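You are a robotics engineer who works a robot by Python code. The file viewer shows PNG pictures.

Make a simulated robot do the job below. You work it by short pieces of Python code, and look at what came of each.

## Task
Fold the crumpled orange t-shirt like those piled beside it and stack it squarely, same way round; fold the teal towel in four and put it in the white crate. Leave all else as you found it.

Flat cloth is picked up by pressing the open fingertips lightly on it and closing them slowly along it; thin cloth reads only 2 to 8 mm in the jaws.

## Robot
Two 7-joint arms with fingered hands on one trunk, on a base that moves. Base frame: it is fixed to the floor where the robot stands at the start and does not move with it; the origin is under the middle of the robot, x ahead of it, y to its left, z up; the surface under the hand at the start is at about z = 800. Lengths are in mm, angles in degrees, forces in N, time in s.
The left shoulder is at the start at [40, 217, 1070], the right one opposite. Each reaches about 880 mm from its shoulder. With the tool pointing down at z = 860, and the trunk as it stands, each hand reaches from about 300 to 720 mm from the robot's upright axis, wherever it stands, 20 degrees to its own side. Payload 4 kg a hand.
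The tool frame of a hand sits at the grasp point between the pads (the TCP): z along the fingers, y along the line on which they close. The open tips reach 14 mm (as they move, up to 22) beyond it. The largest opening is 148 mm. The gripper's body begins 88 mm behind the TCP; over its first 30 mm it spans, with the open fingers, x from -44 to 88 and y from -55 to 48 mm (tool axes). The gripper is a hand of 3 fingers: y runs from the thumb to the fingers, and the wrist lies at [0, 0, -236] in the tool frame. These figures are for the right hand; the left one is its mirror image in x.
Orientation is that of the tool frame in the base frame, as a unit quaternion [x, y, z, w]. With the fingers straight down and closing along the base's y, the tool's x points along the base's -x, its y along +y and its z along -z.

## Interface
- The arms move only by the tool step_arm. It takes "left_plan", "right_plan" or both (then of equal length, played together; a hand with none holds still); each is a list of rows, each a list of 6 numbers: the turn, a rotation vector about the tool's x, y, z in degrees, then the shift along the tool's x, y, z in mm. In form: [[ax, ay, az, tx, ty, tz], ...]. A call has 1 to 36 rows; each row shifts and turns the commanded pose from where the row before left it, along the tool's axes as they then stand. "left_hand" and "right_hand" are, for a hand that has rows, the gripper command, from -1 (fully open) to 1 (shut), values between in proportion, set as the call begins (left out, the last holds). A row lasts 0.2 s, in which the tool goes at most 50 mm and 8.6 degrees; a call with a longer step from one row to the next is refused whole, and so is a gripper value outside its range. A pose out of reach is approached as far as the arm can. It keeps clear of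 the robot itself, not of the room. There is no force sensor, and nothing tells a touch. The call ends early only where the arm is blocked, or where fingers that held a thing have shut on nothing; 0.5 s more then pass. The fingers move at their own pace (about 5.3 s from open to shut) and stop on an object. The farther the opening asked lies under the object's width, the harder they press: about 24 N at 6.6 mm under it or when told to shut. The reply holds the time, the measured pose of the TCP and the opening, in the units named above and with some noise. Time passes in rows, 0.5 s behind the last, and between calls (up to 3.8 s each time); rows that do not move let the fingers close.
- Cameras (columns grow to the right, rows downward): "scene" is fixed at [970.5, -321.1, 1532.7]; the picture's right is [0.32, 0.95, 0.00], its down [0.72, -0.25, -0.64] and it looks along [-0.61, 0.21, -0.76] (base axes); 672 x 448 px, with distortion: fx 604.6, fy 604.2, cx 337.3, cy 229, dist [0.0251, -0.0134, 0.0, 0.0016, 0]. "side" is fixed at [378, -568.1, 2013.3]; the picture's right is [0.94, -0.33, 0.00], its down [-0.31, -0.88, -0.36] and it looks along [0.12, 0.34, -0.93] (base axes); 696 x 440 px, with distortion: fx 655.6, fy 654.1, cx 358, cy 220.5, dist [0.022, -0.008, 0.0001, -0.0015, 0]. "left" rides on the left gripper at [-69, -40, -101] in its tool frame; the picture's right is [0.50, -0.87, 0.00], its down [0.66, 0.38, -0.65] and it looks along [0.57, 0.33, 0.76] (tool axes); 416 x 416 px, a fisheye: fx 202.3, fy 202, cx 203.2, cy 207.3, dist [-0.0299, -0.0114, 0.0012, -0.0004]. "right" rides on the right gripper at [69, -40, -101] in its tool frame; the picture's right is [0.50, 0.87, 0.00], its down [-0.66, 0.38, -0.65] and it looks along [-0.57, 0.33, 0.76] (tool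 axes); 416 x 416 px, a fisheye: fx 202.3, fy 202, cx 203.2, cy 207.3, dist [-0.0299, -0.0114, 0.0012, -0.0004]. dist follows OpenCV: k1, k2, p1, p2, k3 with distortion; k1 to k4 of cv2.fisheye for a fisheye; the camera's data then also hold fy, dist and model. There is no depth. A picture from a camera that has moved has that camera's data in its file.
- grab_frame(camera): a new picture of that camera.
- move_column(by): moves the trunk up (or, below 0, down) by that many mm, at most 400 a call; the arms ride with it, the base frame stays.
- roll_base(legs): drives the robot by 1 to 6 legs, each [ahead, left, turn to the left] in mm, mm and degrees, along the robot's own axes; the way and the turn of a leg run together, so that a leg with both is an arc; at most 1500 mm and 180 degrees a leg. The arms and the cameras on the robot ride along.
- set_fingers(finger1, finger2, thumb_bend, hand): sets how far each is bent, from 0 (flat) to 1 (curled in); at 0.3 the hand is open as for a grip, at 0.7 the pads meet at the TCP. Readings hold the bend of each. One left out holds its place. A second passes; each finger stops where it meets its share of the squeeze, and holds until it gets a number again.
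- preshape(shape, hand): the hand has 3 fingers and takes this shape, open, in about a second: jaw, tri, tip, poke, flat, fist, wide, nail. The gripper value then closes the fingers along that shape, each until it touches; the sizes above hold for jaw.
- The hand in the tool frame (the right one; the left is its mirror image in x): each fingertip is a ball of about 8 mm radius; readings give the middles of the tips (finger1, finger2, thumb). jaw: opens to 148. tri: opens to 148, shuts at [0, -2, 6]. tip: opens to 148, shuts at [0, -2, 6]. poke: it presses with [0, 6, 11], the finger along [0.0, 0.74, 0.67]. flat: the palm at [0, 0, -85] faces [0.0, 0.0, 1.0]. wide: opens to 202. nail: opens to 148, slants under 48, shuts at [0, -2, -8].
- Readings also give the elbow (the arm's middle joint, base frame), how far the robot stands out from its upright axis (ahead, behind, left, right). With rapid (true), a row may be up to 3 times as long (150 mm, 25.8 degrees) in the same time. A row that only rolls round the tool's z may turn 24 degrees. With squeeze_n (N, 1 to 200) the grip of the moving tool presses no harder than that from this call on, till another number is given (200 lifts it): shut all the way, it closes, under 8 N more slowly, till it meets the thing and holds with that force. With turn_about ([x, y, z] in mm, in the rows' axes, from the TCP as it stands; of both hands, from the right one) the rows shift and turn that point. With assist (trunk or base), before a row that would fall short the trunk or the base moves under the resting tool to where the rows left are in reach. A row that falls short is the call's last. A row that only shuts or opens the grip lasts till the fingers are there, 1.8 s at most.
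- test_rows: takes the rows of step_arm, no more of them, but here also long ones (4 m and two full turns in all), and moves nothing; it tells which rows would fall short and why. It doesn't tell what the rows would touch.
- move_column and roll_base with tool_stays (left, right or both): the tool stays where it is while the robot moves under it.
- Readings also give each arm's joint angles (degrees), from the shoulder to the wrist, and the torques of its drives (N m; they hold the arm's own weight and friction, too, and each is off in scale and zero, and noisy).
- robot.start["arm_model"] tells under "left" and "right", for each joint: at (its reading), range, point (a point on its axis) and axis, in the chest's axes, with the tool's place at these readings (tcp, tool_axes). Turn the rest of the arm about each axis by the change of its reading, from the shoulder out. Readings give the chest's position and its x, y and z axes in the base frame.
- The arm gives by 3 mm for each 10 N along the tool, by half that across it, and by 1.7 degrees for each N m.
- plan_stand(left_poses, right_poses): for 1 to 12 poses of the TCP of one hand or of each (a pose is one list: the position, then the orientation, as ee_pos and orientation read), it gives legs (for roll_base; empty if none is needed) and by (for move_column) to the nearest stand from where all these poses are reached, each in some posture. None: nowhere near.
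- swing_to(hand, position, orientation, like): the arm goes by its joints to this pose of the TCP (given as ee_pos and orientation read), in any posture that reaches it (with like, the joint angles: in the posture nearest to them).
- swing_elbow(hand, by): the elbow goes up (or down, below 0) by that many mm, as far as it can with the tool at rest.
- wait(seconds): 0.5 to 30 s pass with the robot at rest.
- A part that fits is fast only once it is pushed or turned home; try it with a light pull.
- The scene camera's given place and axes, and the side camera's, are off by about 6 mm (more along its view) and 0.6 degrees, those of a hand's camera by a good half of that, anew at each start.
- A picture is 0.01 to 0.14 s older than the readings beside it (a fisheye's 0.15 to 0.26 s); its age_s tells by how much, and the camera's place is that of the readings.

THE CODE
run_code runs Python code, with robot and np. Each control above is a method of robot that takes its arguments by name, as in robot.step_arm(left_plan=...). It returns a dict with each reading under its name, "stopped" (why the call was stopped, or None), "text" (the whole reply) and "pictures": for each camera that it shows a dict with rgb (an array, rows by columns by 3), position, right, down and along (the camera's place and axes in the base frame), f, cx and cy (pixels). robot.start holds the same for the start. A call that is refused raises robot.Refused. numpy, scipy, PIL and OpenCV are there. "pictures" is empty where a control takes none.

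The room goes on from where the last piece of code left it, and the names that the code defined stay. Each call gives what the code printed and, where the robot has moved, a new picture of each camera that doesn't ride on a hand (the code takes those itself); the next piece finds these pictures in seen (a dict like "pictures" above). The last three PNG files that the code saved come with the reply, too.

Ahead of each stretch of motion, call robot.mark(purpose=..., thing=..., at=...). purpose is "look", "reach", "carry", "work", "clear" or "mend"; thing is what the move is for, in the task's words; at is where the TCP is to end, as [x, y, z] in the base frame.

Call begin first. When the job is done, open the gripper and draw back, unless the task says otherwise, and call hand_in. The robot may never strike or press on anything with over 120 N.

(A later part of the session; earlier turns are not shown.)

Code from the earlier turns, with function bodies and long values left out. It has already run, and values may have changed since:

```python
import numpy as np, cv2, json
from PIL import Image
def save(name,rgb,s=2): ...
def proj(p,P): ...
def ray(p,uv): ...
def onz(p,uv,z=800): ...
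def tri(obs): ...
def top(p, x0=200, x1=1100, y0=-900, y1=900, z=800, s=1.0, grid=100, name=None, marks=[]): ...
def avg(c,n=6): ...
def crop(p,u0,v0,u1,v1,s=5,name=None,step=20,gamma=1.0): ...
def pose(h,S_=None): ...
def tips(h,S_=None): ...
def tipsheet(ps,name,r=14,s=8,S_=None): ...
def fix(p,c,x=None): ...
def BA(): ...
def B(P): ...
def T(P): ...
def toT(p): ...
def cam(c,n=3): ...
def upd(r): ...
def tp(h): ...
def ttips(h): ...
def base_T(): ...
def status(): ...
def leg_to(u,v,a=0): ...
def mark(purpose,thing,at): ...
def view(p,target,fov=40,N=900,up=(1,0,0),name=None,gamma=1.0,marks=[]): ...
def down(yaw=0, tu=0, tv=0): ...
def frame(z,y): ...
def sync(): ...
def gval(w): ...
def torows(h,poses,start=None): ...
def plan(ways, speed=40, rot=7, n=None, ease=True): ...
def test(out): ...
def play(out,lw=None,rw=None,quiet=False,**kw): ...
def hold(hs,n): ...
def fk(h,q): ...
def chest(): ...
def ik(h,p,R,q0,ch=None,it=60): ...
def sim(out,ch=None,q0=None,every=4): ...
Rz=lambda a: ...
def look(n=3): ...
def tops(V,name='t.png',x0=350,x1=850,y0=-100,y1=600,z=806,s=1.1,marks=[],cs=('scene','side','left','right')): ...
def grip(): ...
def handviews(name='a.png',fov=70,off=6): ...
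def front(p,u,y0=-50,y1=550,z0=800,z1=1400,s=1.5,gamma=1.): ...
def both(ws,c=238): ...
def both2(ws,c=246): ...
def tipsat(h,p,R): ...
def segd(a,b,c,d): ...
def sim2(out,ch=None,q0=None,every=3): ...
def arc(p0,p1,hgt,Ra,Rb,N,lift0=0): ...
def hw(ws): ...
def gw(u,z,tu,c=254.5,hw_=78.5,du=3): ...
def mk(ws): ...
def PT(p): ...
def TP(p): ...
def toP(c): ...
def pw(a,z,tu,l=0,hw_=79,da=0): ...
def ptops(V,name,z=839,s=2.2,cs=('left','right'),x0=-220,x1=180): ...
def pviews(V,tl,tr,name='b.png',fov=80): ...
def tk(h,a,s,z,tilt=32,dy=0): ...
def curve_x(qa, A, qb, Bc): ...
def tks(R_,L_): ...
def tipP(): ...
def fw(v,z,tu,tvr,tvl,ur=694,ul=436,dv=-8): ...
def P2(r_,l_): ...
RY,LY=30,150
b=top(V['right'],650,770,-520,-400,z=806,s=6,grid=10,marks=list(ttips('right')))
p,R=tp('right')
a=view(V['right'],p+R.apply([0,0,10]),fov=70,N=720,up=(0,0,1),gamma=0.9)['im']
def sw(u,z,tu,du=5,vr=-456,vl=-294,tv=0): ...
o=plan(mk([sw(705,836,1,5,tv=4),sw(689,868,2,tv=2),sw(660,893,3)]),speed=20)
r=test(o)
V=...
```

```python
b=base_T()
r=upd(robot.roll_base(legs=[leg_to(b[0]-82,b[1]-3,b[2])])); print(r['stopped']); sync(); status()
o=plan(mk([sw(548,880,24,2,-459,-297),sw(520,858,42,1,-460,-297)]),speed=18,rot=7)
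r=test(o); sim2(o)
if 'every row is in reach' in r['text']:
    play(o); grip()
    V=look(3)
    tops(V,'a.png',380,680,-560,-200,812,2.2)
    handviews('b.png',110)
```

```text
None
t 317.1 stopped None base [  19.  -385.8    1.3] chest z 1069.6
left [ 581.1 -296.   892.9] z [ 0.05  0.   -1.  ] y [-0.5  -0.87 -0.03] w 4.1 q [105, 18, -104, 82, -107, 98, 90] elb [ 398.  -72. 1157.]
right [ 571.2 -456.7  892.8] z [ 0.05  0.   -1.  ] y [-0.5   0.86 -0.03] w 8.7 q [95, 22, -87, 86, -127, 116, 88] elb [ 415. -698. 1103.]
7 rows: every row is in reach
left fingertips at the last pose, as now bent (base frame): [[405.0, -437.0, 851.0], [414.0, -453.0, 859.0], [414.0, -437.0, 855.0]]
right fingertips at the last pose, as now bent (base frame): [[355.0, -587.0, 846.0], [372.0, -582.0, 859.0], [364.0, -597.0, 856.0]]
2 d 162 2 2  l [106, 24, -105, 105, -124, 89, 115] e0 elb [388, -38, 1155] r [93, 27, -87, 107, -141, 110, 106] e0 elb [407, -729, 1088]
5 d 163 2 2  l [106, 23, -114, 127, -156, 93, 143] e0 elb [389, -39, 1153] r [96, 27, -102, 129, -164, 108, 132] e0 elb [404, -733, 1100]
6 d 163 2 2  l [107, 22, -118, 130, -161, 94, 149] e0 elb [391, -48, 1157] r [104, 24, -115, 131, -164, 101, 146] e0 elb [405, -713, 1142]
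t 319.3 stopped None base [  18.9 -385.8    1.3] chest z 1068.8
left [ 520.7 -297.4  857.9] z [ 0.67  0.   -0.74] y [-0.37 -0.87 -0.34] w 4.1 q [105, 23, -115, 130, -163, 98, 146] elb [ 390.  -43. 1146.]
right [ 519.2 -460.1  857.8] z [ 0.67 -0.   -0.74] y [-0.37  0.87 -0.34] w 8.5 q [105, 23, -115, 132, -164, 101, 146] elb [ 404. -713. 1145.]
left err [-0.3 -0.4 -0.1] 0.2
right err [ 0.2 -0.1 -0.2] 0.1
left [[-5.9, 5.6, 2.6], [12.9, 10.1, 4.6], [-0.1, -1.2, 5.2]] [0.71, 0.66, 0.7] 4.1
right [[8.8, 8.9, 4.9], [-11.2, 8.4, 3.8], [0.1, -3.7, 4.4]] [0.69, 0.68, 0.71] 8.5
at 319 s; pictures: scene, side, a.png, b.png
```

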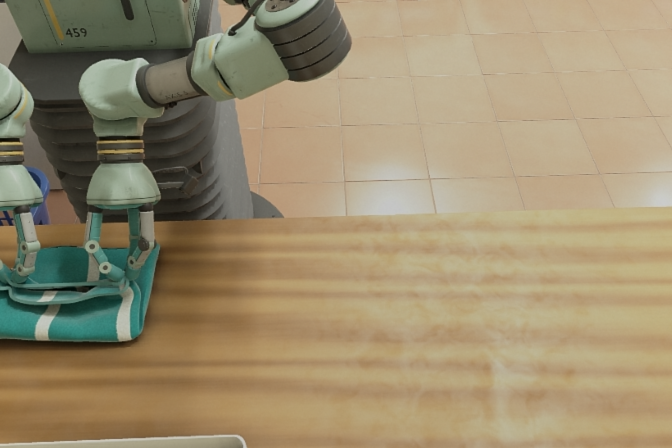

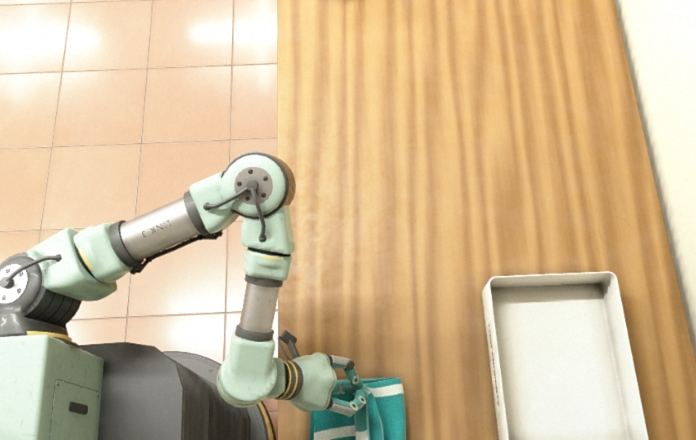

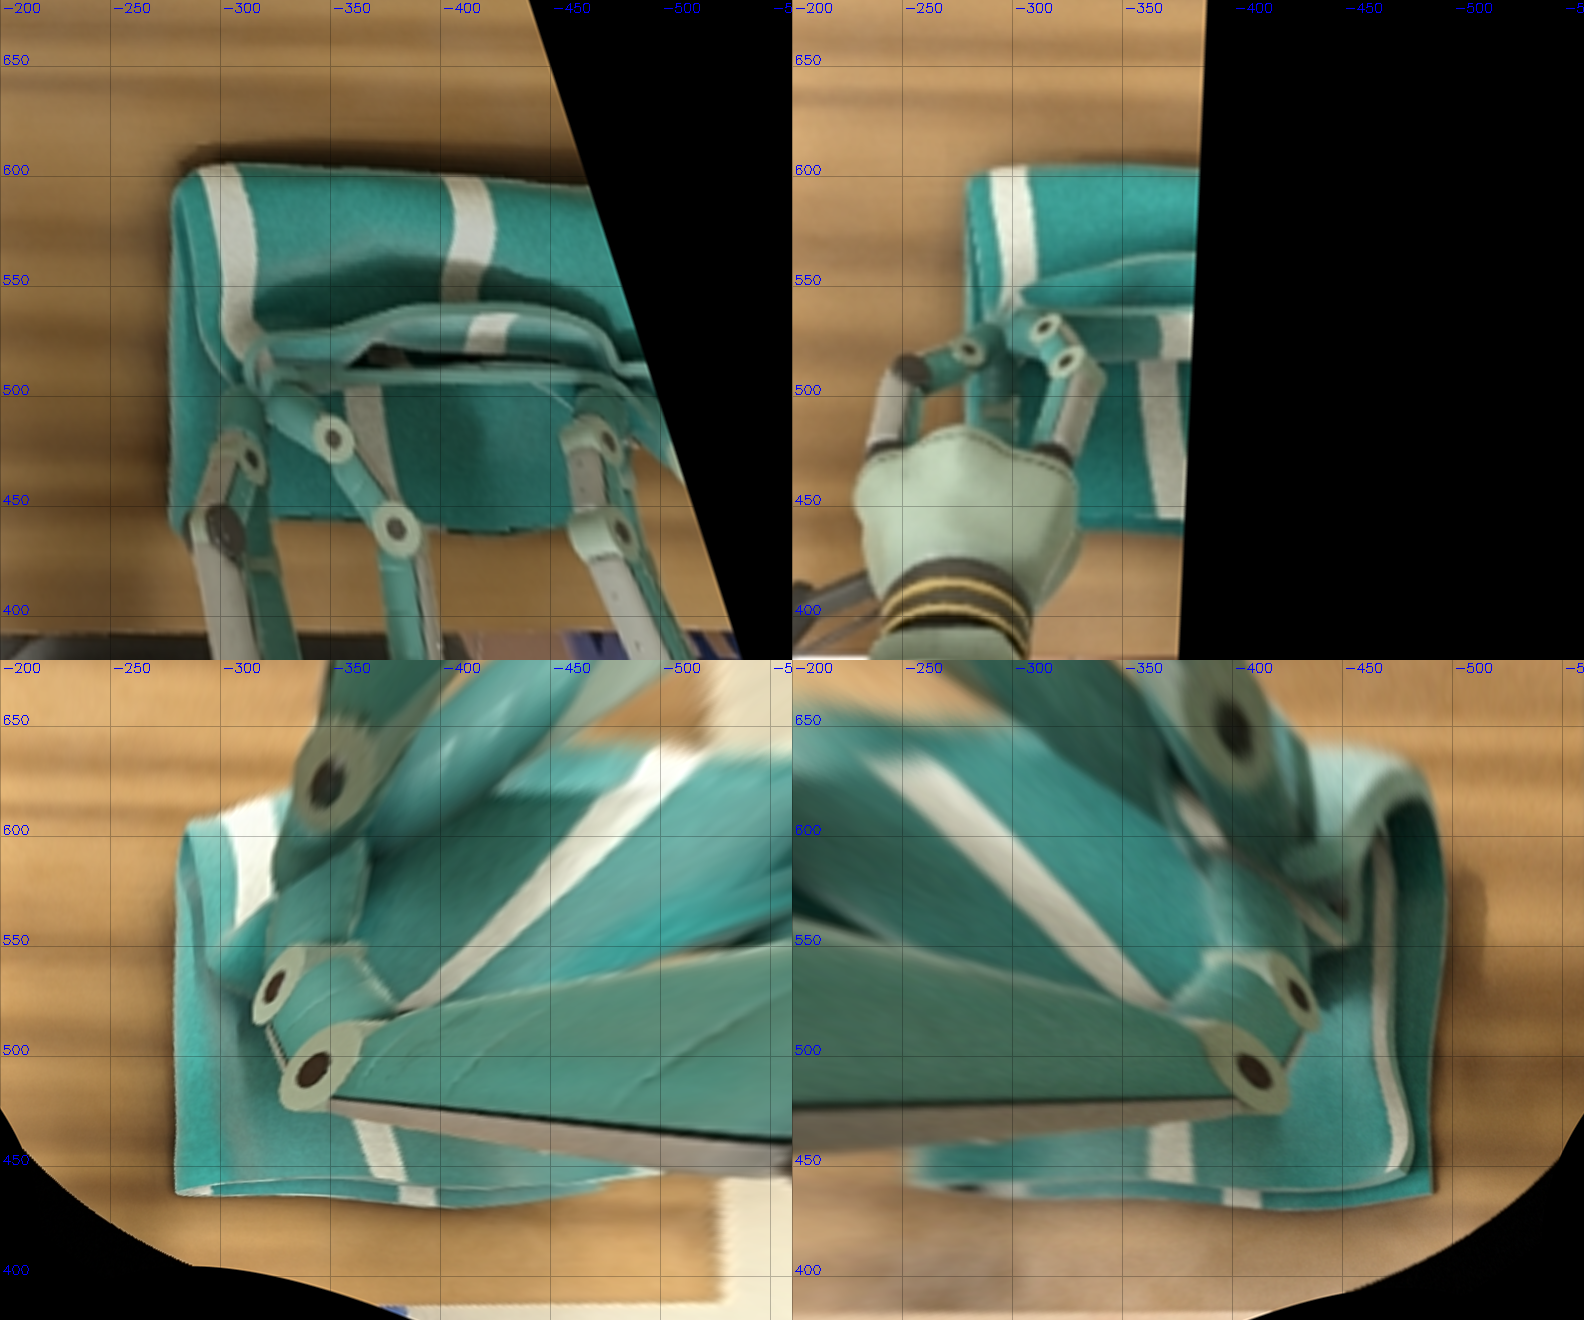

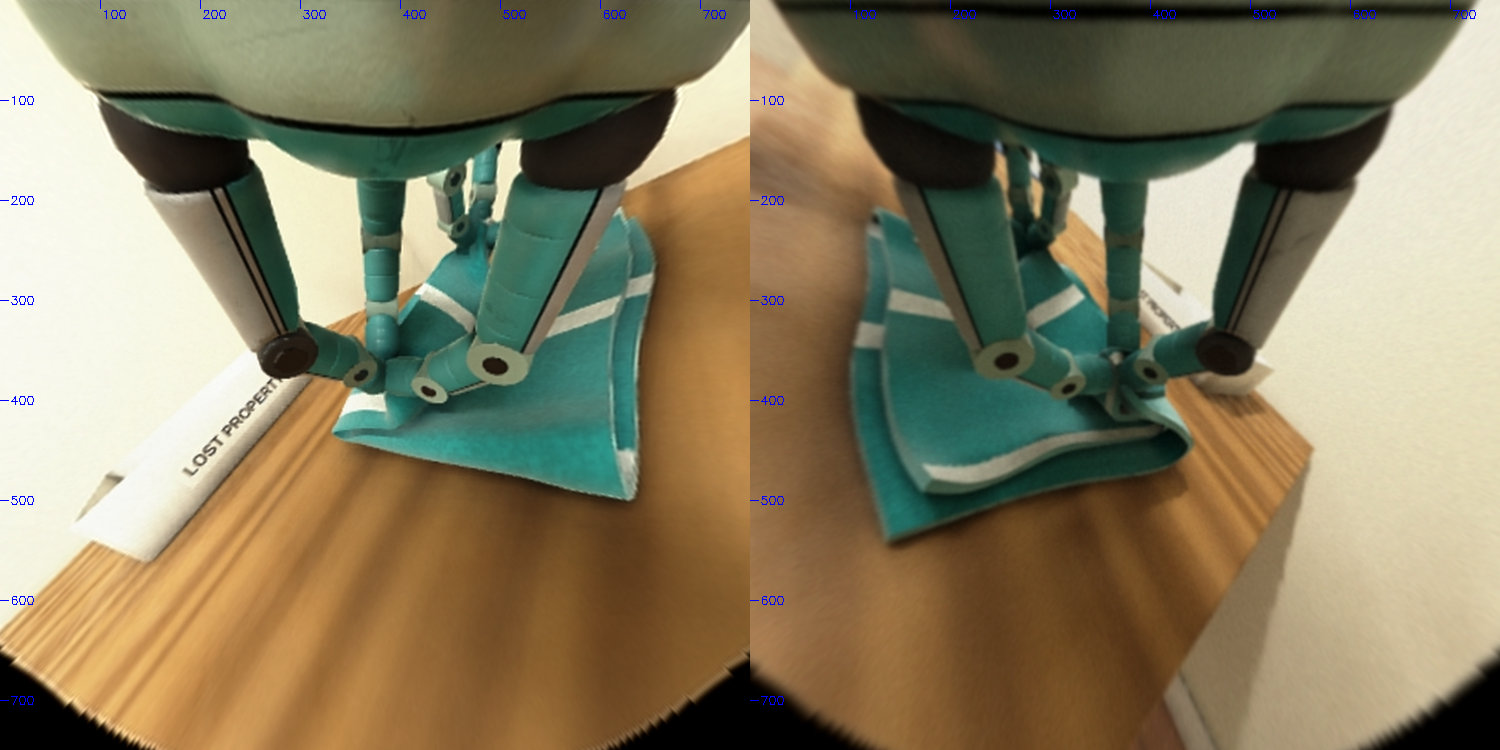

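```python
o=plan(mk([sw(498,858,38,1,-461,-296),sw(478,854,33,0,-462,-296)]),speed=14,rot=5)
r=test(o); sim2(o)
if 'every row is in reach' in r['text']:
    play(o); grip()
    V=look(3)
    tops(V,'a.png',380,680,-560,-200,812,2.2)
    handviews('b.png',110)
```

```text
5 rows: every row is in reach
left fingertips at the last pose, as now bent (base frame): [[364.0, -423.0, 848.0], [373.0, -440.0, 853.0], [373.0, -423.0, 850.0]]
right fingertips at the last pose, as now bent (base frame): [[314.0, -576.0, 844.0], [332.0, -572.0, 854.0], [324.0, -586.0, 852.0]]
2 d 165 2 2  l [100, 25, -107, 132, -159, 104, 138] e0 elb [390, -30, 1123] r [98, 26, -105, 133, -162, 109, 137] e0 elb [404, -728, 1112]
4 d 166 2 2  l [99, 26, -104, 133, -156, 106, 136] e0 elb [390, -26, 1113] r [95, 27, -100, 134, -160, 112, 133] e0 elb [404, -733, 1096]
t 321.0 stopped None base [  18.9 -385.8    1.3] chest z 1068.6
left [ 477.2 -295.6  854. ] z [ 0.54  0.   -0.84] y [-0.42 -0.87 -0.27] w 4.1 q [106, 24, -111, 134, -152, 97, 145] elb [ 387.  -37. 1151.]
right [ 478.  -461.1  854.5] z [ 0.55  0.   -0.84] y [-0.42  0.87 -0.27] w 8.5 q [104, 25, -110, 135, -153, 101, 144] elb [ 402. -721. 1144.]
left err [-0.8  0.4  0. ] 0.0
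right err [0.  0.9 0.5] 0.3
left [[-5.9, 5.6, 2.6], [12.9, 10.1, 4.6], [-0.1, -1.2, 5.2]] [0.71, 0.66, 0.7] 4.1
right [[8.8, 8.9, 4.9], [-11.2, 8.4, 3.8], [0.1, -3.7, 4.4]] [0.69, 0.68, 0.71] 8.5
at 321 s; pictures: scene, side, a.png, b.png
```

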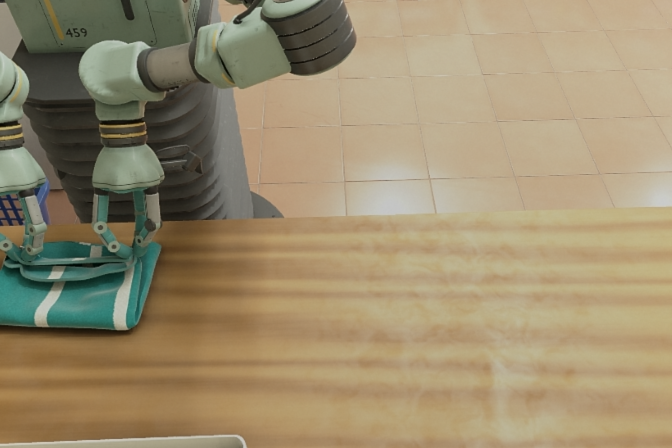

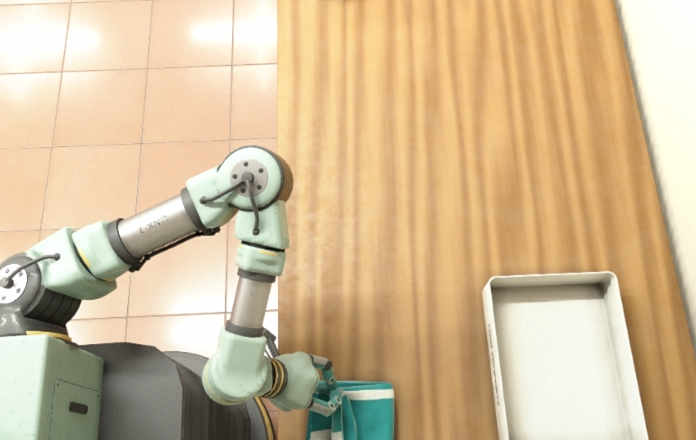

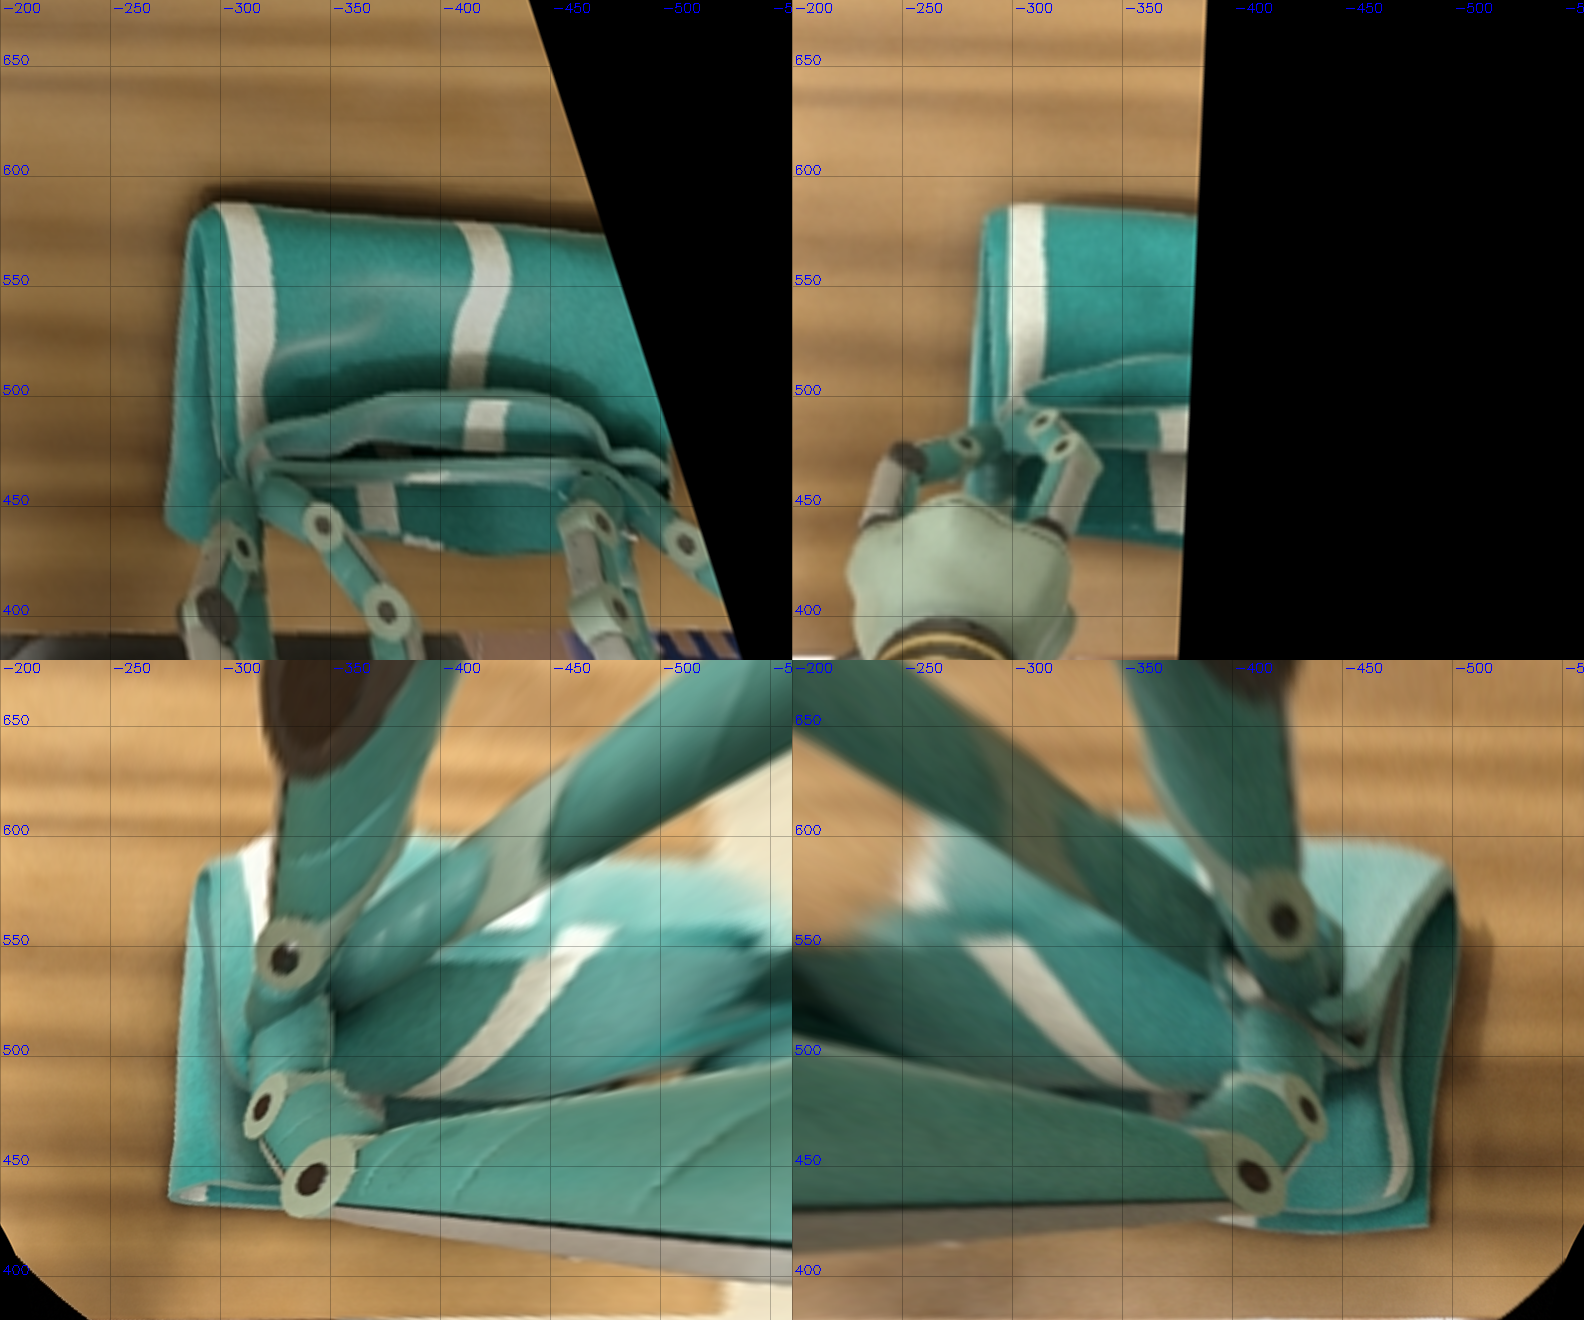

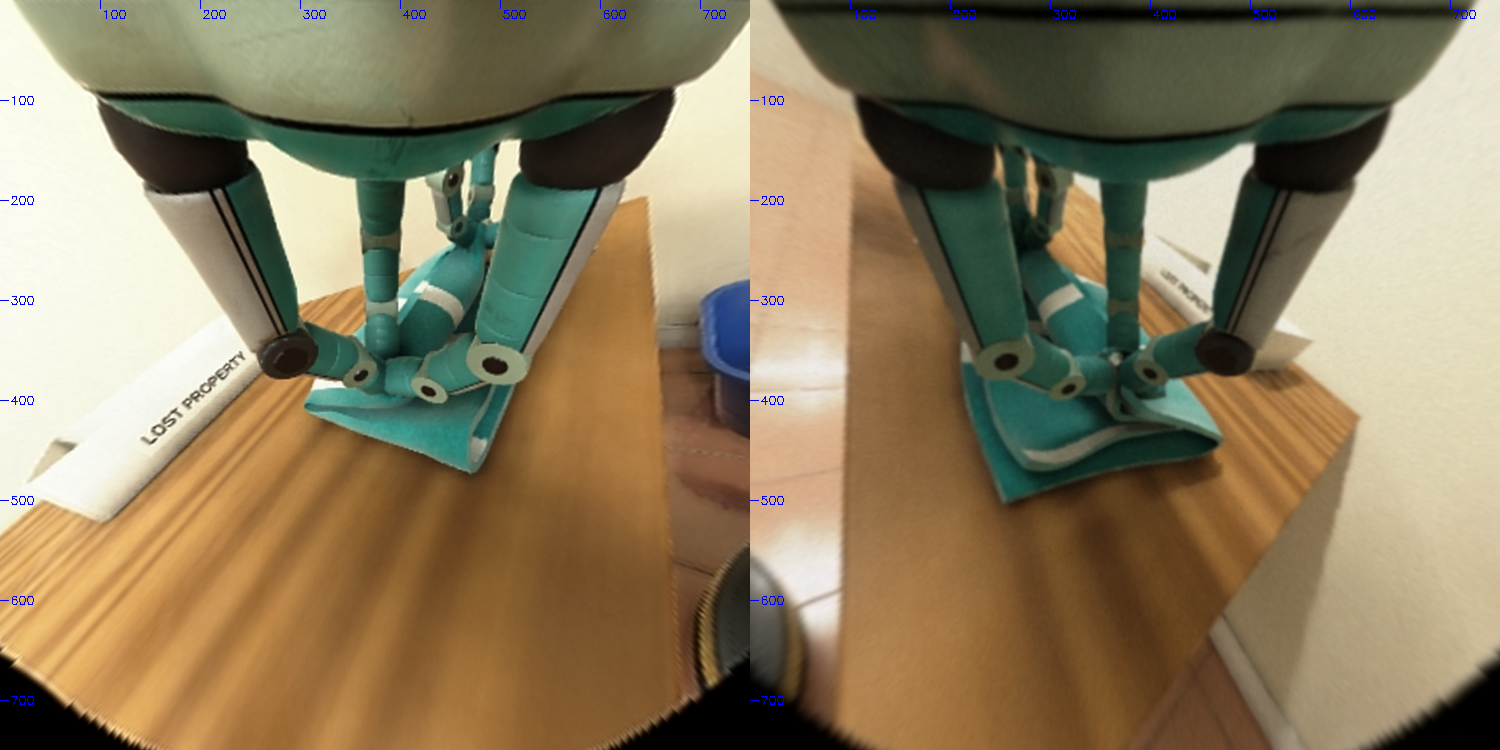

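```python
mark('clear','teal towel',[440,-378,900])
o=plan(mk([sw(470,850,31,0,-462,-295)]),n=2)
play(o,quiet=True)
play(hold(['left','right'],2),lw=28,rw=28,quiet=True)
o=plan(mk([sw(448,852,24,0,-463,-294),sw(428,858,17,0,-464,-293),sw(425,895,12,0,-466,-292)]),speed=16,rot=6)
r=test(o); sim2(o)
if 'every row is in reach' in r['text']:
    play(o,quiet=True)
    mark('reach','teal towel',[563,-388,817])
    o=plan(mk([sw(470,915,8,2,-470,-294),sw(550,895,3,5,-474,-298)]),speed=30)
    play(o,lw=36,rw=36); grip()
    V=look(4); VT2=V
    tops(V,'a.png',380,680,-560,-220,815,2.4)
    a=view(V['left'],[510,-370,812],fov=80,N=800,up=(0,0,1),gamma=1.0)['im']; b=view(V['right'],[510,-400,812],fov=80,N=800,up=(0,0,1),gamma=0.9)['im']
    Image.fromarray(np.hstack([a,b])).save('b.png')
```

```text
7 rows: every row is in reach
left fingertips at the last pose, as now bent (base frame): [[301.0, -398.0, 884.0], [326.0, -425.0, 891.0], [338.0, -389.0, 891.0]]
right fingertips at the last pose, as now bent (base frame): [[249.0, -564.0, 884.0], [286.0, -555.0, 891.0], [275.0, -592.0, 891.0]]
2 d 170 2 2  l [104, 26, -105, 132, -135, 96, 138] e0 elb [383, -24, 1145] r [102, 27, -103, 133, -137, 101, 138] e0 elb [398, -733, 1135]
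5 d 174 2 2  l [107, 27, -100, 128, -122, 97, 130] e0 elb [375, -17, 1163] r [105, 29, -98, 129, -124, 101, 130] e0 elb [391, -742, 1152]
6 d 174 2 2  l [108, 28, -99, 127, -120, 98, 128] e0 elb [373, -16, 1168] r [106, 29, -97, 128, -122, 101, 129] e0 elb [389, -743, 1157]
t 327.2 stopped None base [  18.8 -385.7    1.3] chest z 1069.3
left [ 554.8 -297.4  895. ] z [ 0.05  0.   -1.  ] y [-0.5  -0.87 -0.03] w 34.5 q [106, 20, -103, 89, -108, 98, 95] elb [ 393.  -59. 1158.]
right [ 544.9 -474.   895.4] z [ 0.05  0.   -1.  ] y [-0.5   0.87 -0.03] w 34.5 q [105, 25, -101, 95, -110, 100, 98] elb [ 399. -722. 1155.]
left err [-0.2  0.6  0. ] 0.1
right err [-0.1 -0.   0.4] 0.2
left [[-22.1, 13.5, 5.9], [21.4, 13.2, 6.6], [0.1, -26.1, 5.5]] [0.6, 0.6, 0.61] 34.5
right [[22.9, 13.0, 5.8], [-22.5, 13.1, 5.6], [-0.2, -26.7, 6.1]] [0.6, 0.6, 0.61] 34.5
at 327 s; pictures: scene, side, a.png, b.png
```

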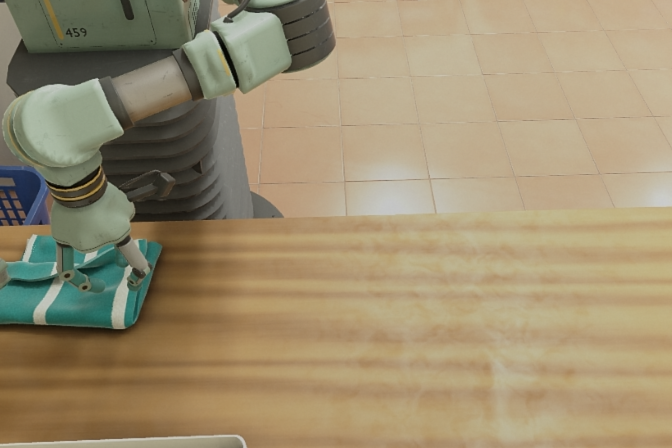

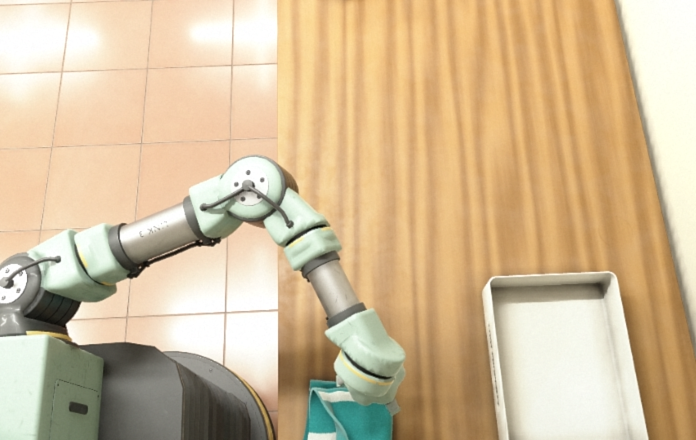

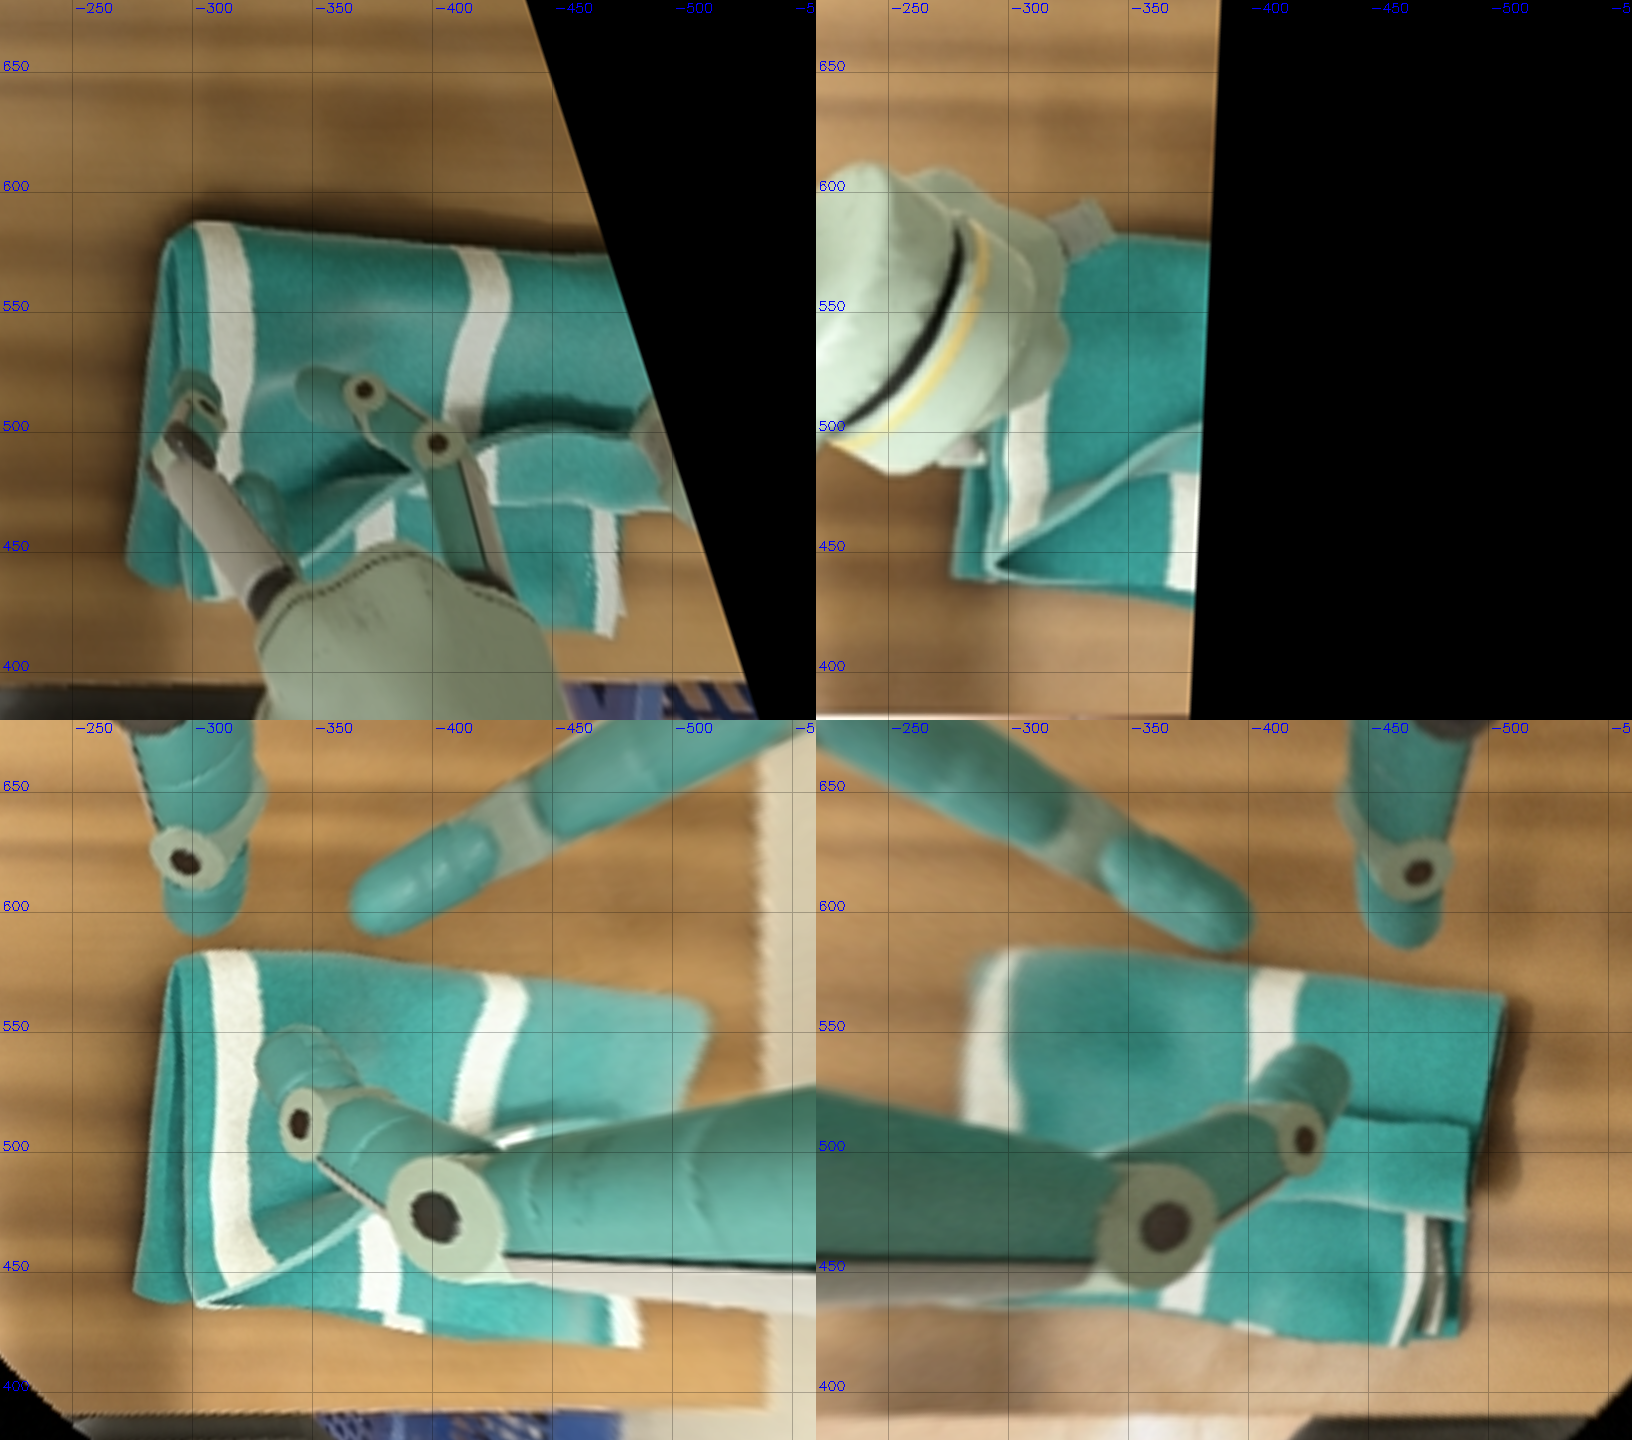

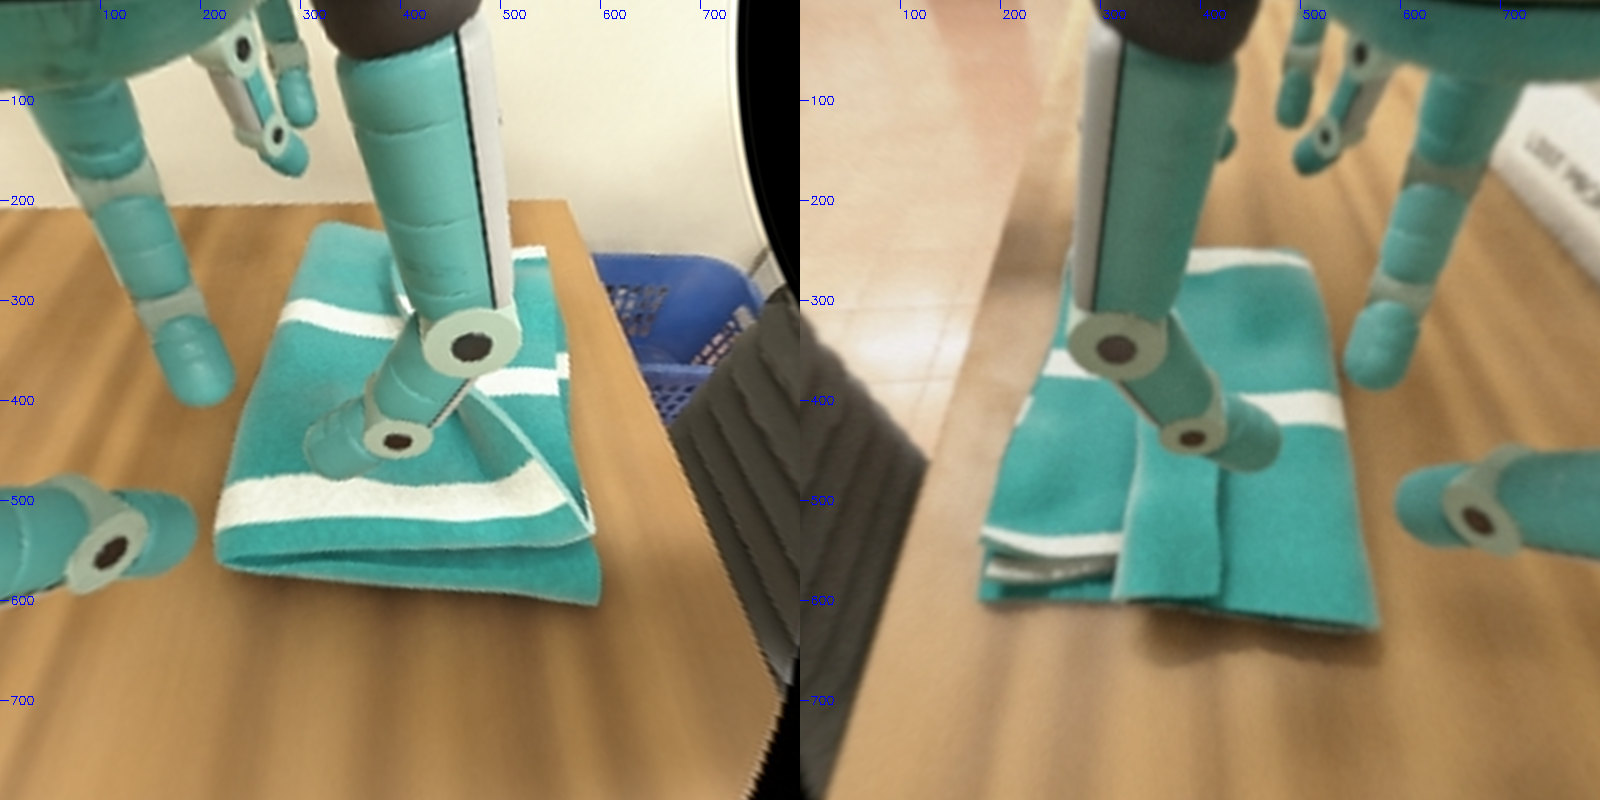

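```python
RY,LY=86,86
def qw(u,z,tu,du=7.5,vr=-472,vl=-310,ry=None,ly=None): return {'right':([u-du,vr,z],down(RY if ry is None else ry,tu,0)),'left':([u+du,vl,z],down(LY if ly is None else ly,tu,0))}
o=plan(mk([qw(551,858,-4,ry=80,ly=93),qw(550,830,-5),qw(550,820,-5)]),speed=16,rot=8)
r=test(o); sim2(o)
if 'every row is in reach' in r['text']:
    play(o,lw=56,rw=56); grip(); print(ttips('left').round(1),ttips('right').round(1))
    handviews('b.png',80)
```

```text
11 rows: every row is in reach
left fingertips at the last pose, as now bent (base frame): [[437.0, -435.0, 815.0], [421.0, -476.0, 815.0], [465.0, -469.0, 812.0]]
right fingertips at the last pose, as now bent (base frame): [[359.0, -627.0, 815.0], [375.0, -585.0, 815.0], [403.0, -620.0, 812.0]]
2 d 169 2 2  l [105, 18, -104, 84, -105, 98, 73] e0 elb [398, -71, 1154] r [105, 25, -103, 91, -107, 99, 79] e0 elb [401, -716, 1152]
5 d 164 2 2  l [104, 16, -106, 80, -102, 97, 48] e0 elb [403, -83, 1147] r [104, 23, -105, 89, -105, 98, 57] e0 elb [405, -709, 1145]
8 d 163 2 2  l [101, 15, -108, 78, -101, 96, 28] e0 elb [408, -93, 1131] r [101, 22, -107, 86, -103, 96, 40] e0 elb [410, -702, 1131]
10 d 163 2 2  l [99, 14, -109, 77, -102, 94, 25] e0 elb [411, -94, 1116] r [99, 22, -108, 86, -104, 94, 38] e0 elb [413, -700, 1116]
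t 330.0 stopped None base [  18.8 -385.7    1.3] chest z 1069.4
left [ 557.9 -310.8  822.8] z [-0.09 -0.   -1.  ] y [-0.99  0.07  0.09] w 55.0 q [99, 15, -108, 78, -102, 94, 26] elb [ 409.  -92. 1120.]
right [ 542.4 -471.5  822.7] z [-0.08  0.01 -1.  ] y [-0.99  0.07  0.08] w 54.7 q [99, 22, -107, 87, -104, 94, 38] elb [ 412. -703. 1118.]
left err [ 0.4 -0.8  2.8] 0.3
right err [-0.1  0.5  2.7] 0.4
left [[-30.8, 17.9, 5.6], [31.1, 18.1, 6.1], [-0.2, -35.4, 6.3]] [0.55, 0.55, 0.55] 55.0
right [[30.6, 18.3, 5.8], [-30.7, 17.3, 4.8], [0.0, -36.4, 5.1]] [0.55, 0.56, 0.55] 54.7
[[ 541.8 -278.8  818.5]
 [ 537.1 -340.6  818.6]
 [ 592.5 -313.2  813.4]] [[ 521.7 -500.8  818.5]
 [ 526.8 -439.8  819.4]
 [ 578.2 -473.9  814.5]]
at 330 s; pictures: scene, side, b.png
```

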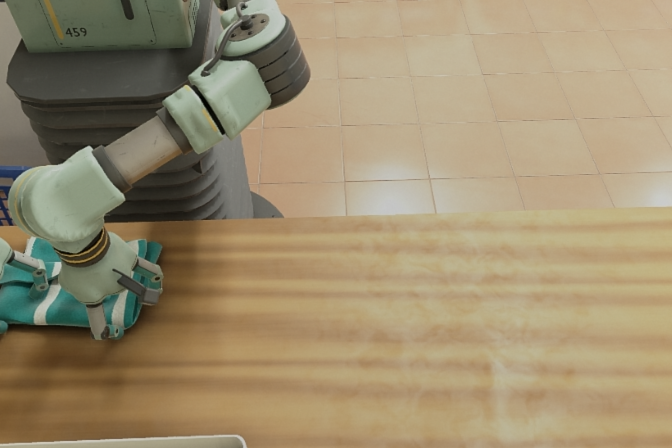

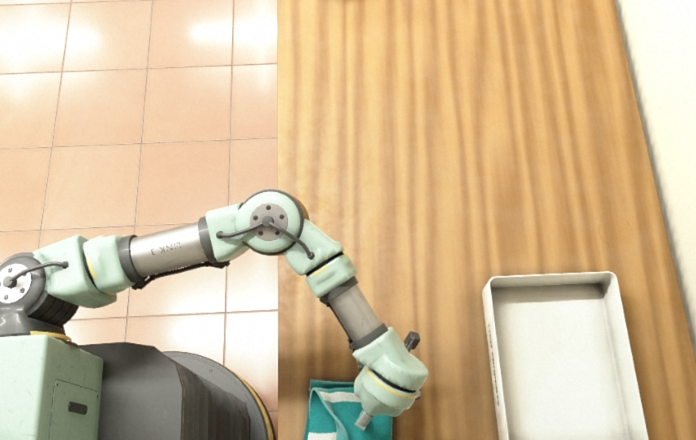

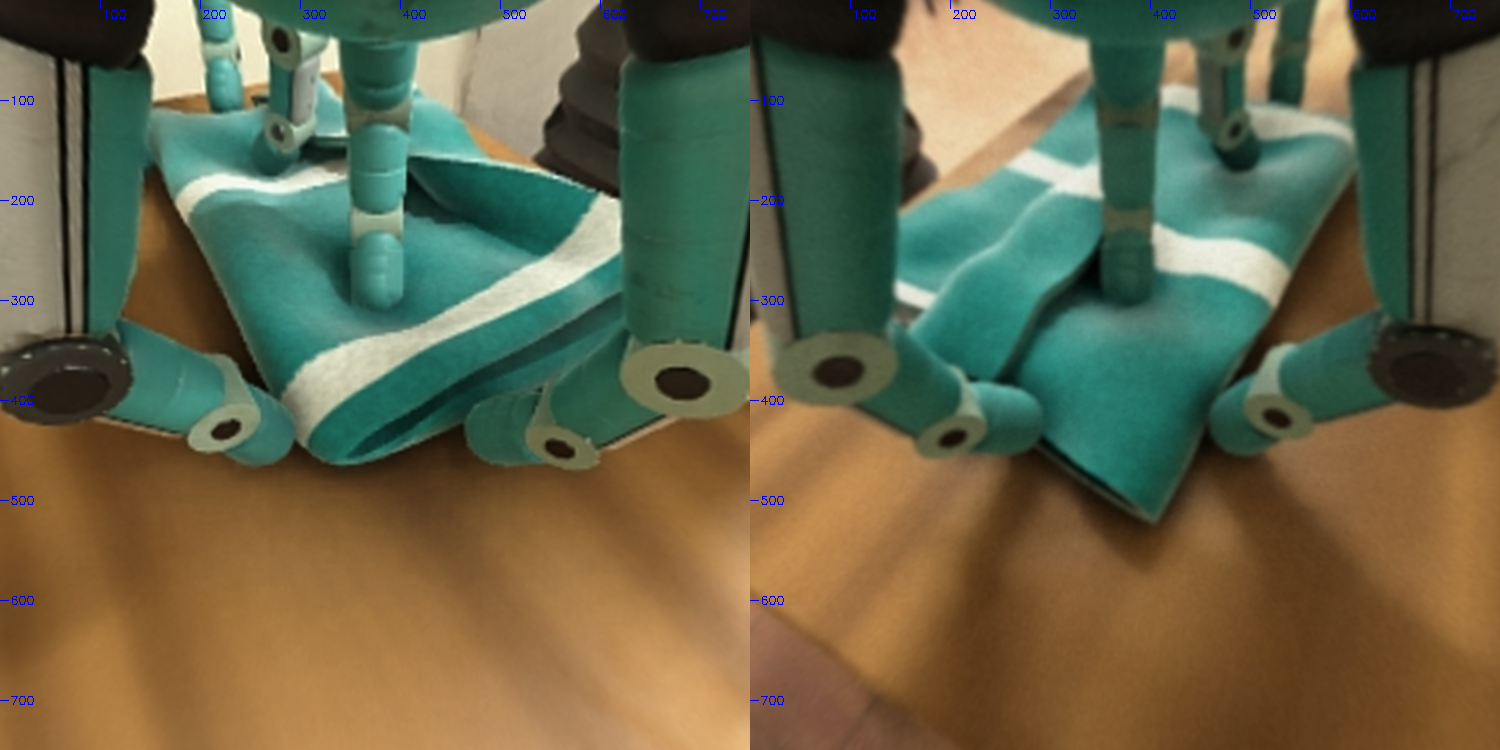

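```python
o=plan(mk([qw(550,820.5,-5,vr=-466,vl=-316)]),n=9,ease=False)
play(o,lw=0,rw=0,quiet=True)
play(hold(['left','right'],1)); grip()
handviews('b.png',100)
V=look(3)
tops(V,'a.png',380,680,-560,-220,815,2.4)
```

```text
t 334.6 stopped None base [  19.  -385.8    1.3] chest z 1069.3
left [ 556.8 -316.5  822.5] z [-0.09  0.   -1.  ] y [-0.99  0.07  0.09] w 15.4 q [99, 14, -108, 78, -102, 94, 26] elb [ 411.  -97. 1119.]
right [ 542.1 -466.2  822.8] z [-0.09  0.   -1.  ] y [-0.99  0.06  0.09] w 15.0 q [99, 21, -107, 87, -104, 94, 39] elb [ 413. -699. 1119.]
left err [-0.7 -0.5  2. ] 0.2
right err [-0.4 -0.2  2.3] 0.4
left [[-1.9, 7.9, 5.2], [20.0, 10.6, 3.5], [-0.1, -8.1, 4.1]] [0.71, 0.63, 0.68] 15.4
right [[6.2, 9.1, 6.0], [-19.0, 10.4, 1.9], [0.3, -8.0, 3.4]] [0.69, 0.64, 0.68] 15.0
at 335 s; pictures: scene, side, b.png, a.png
```

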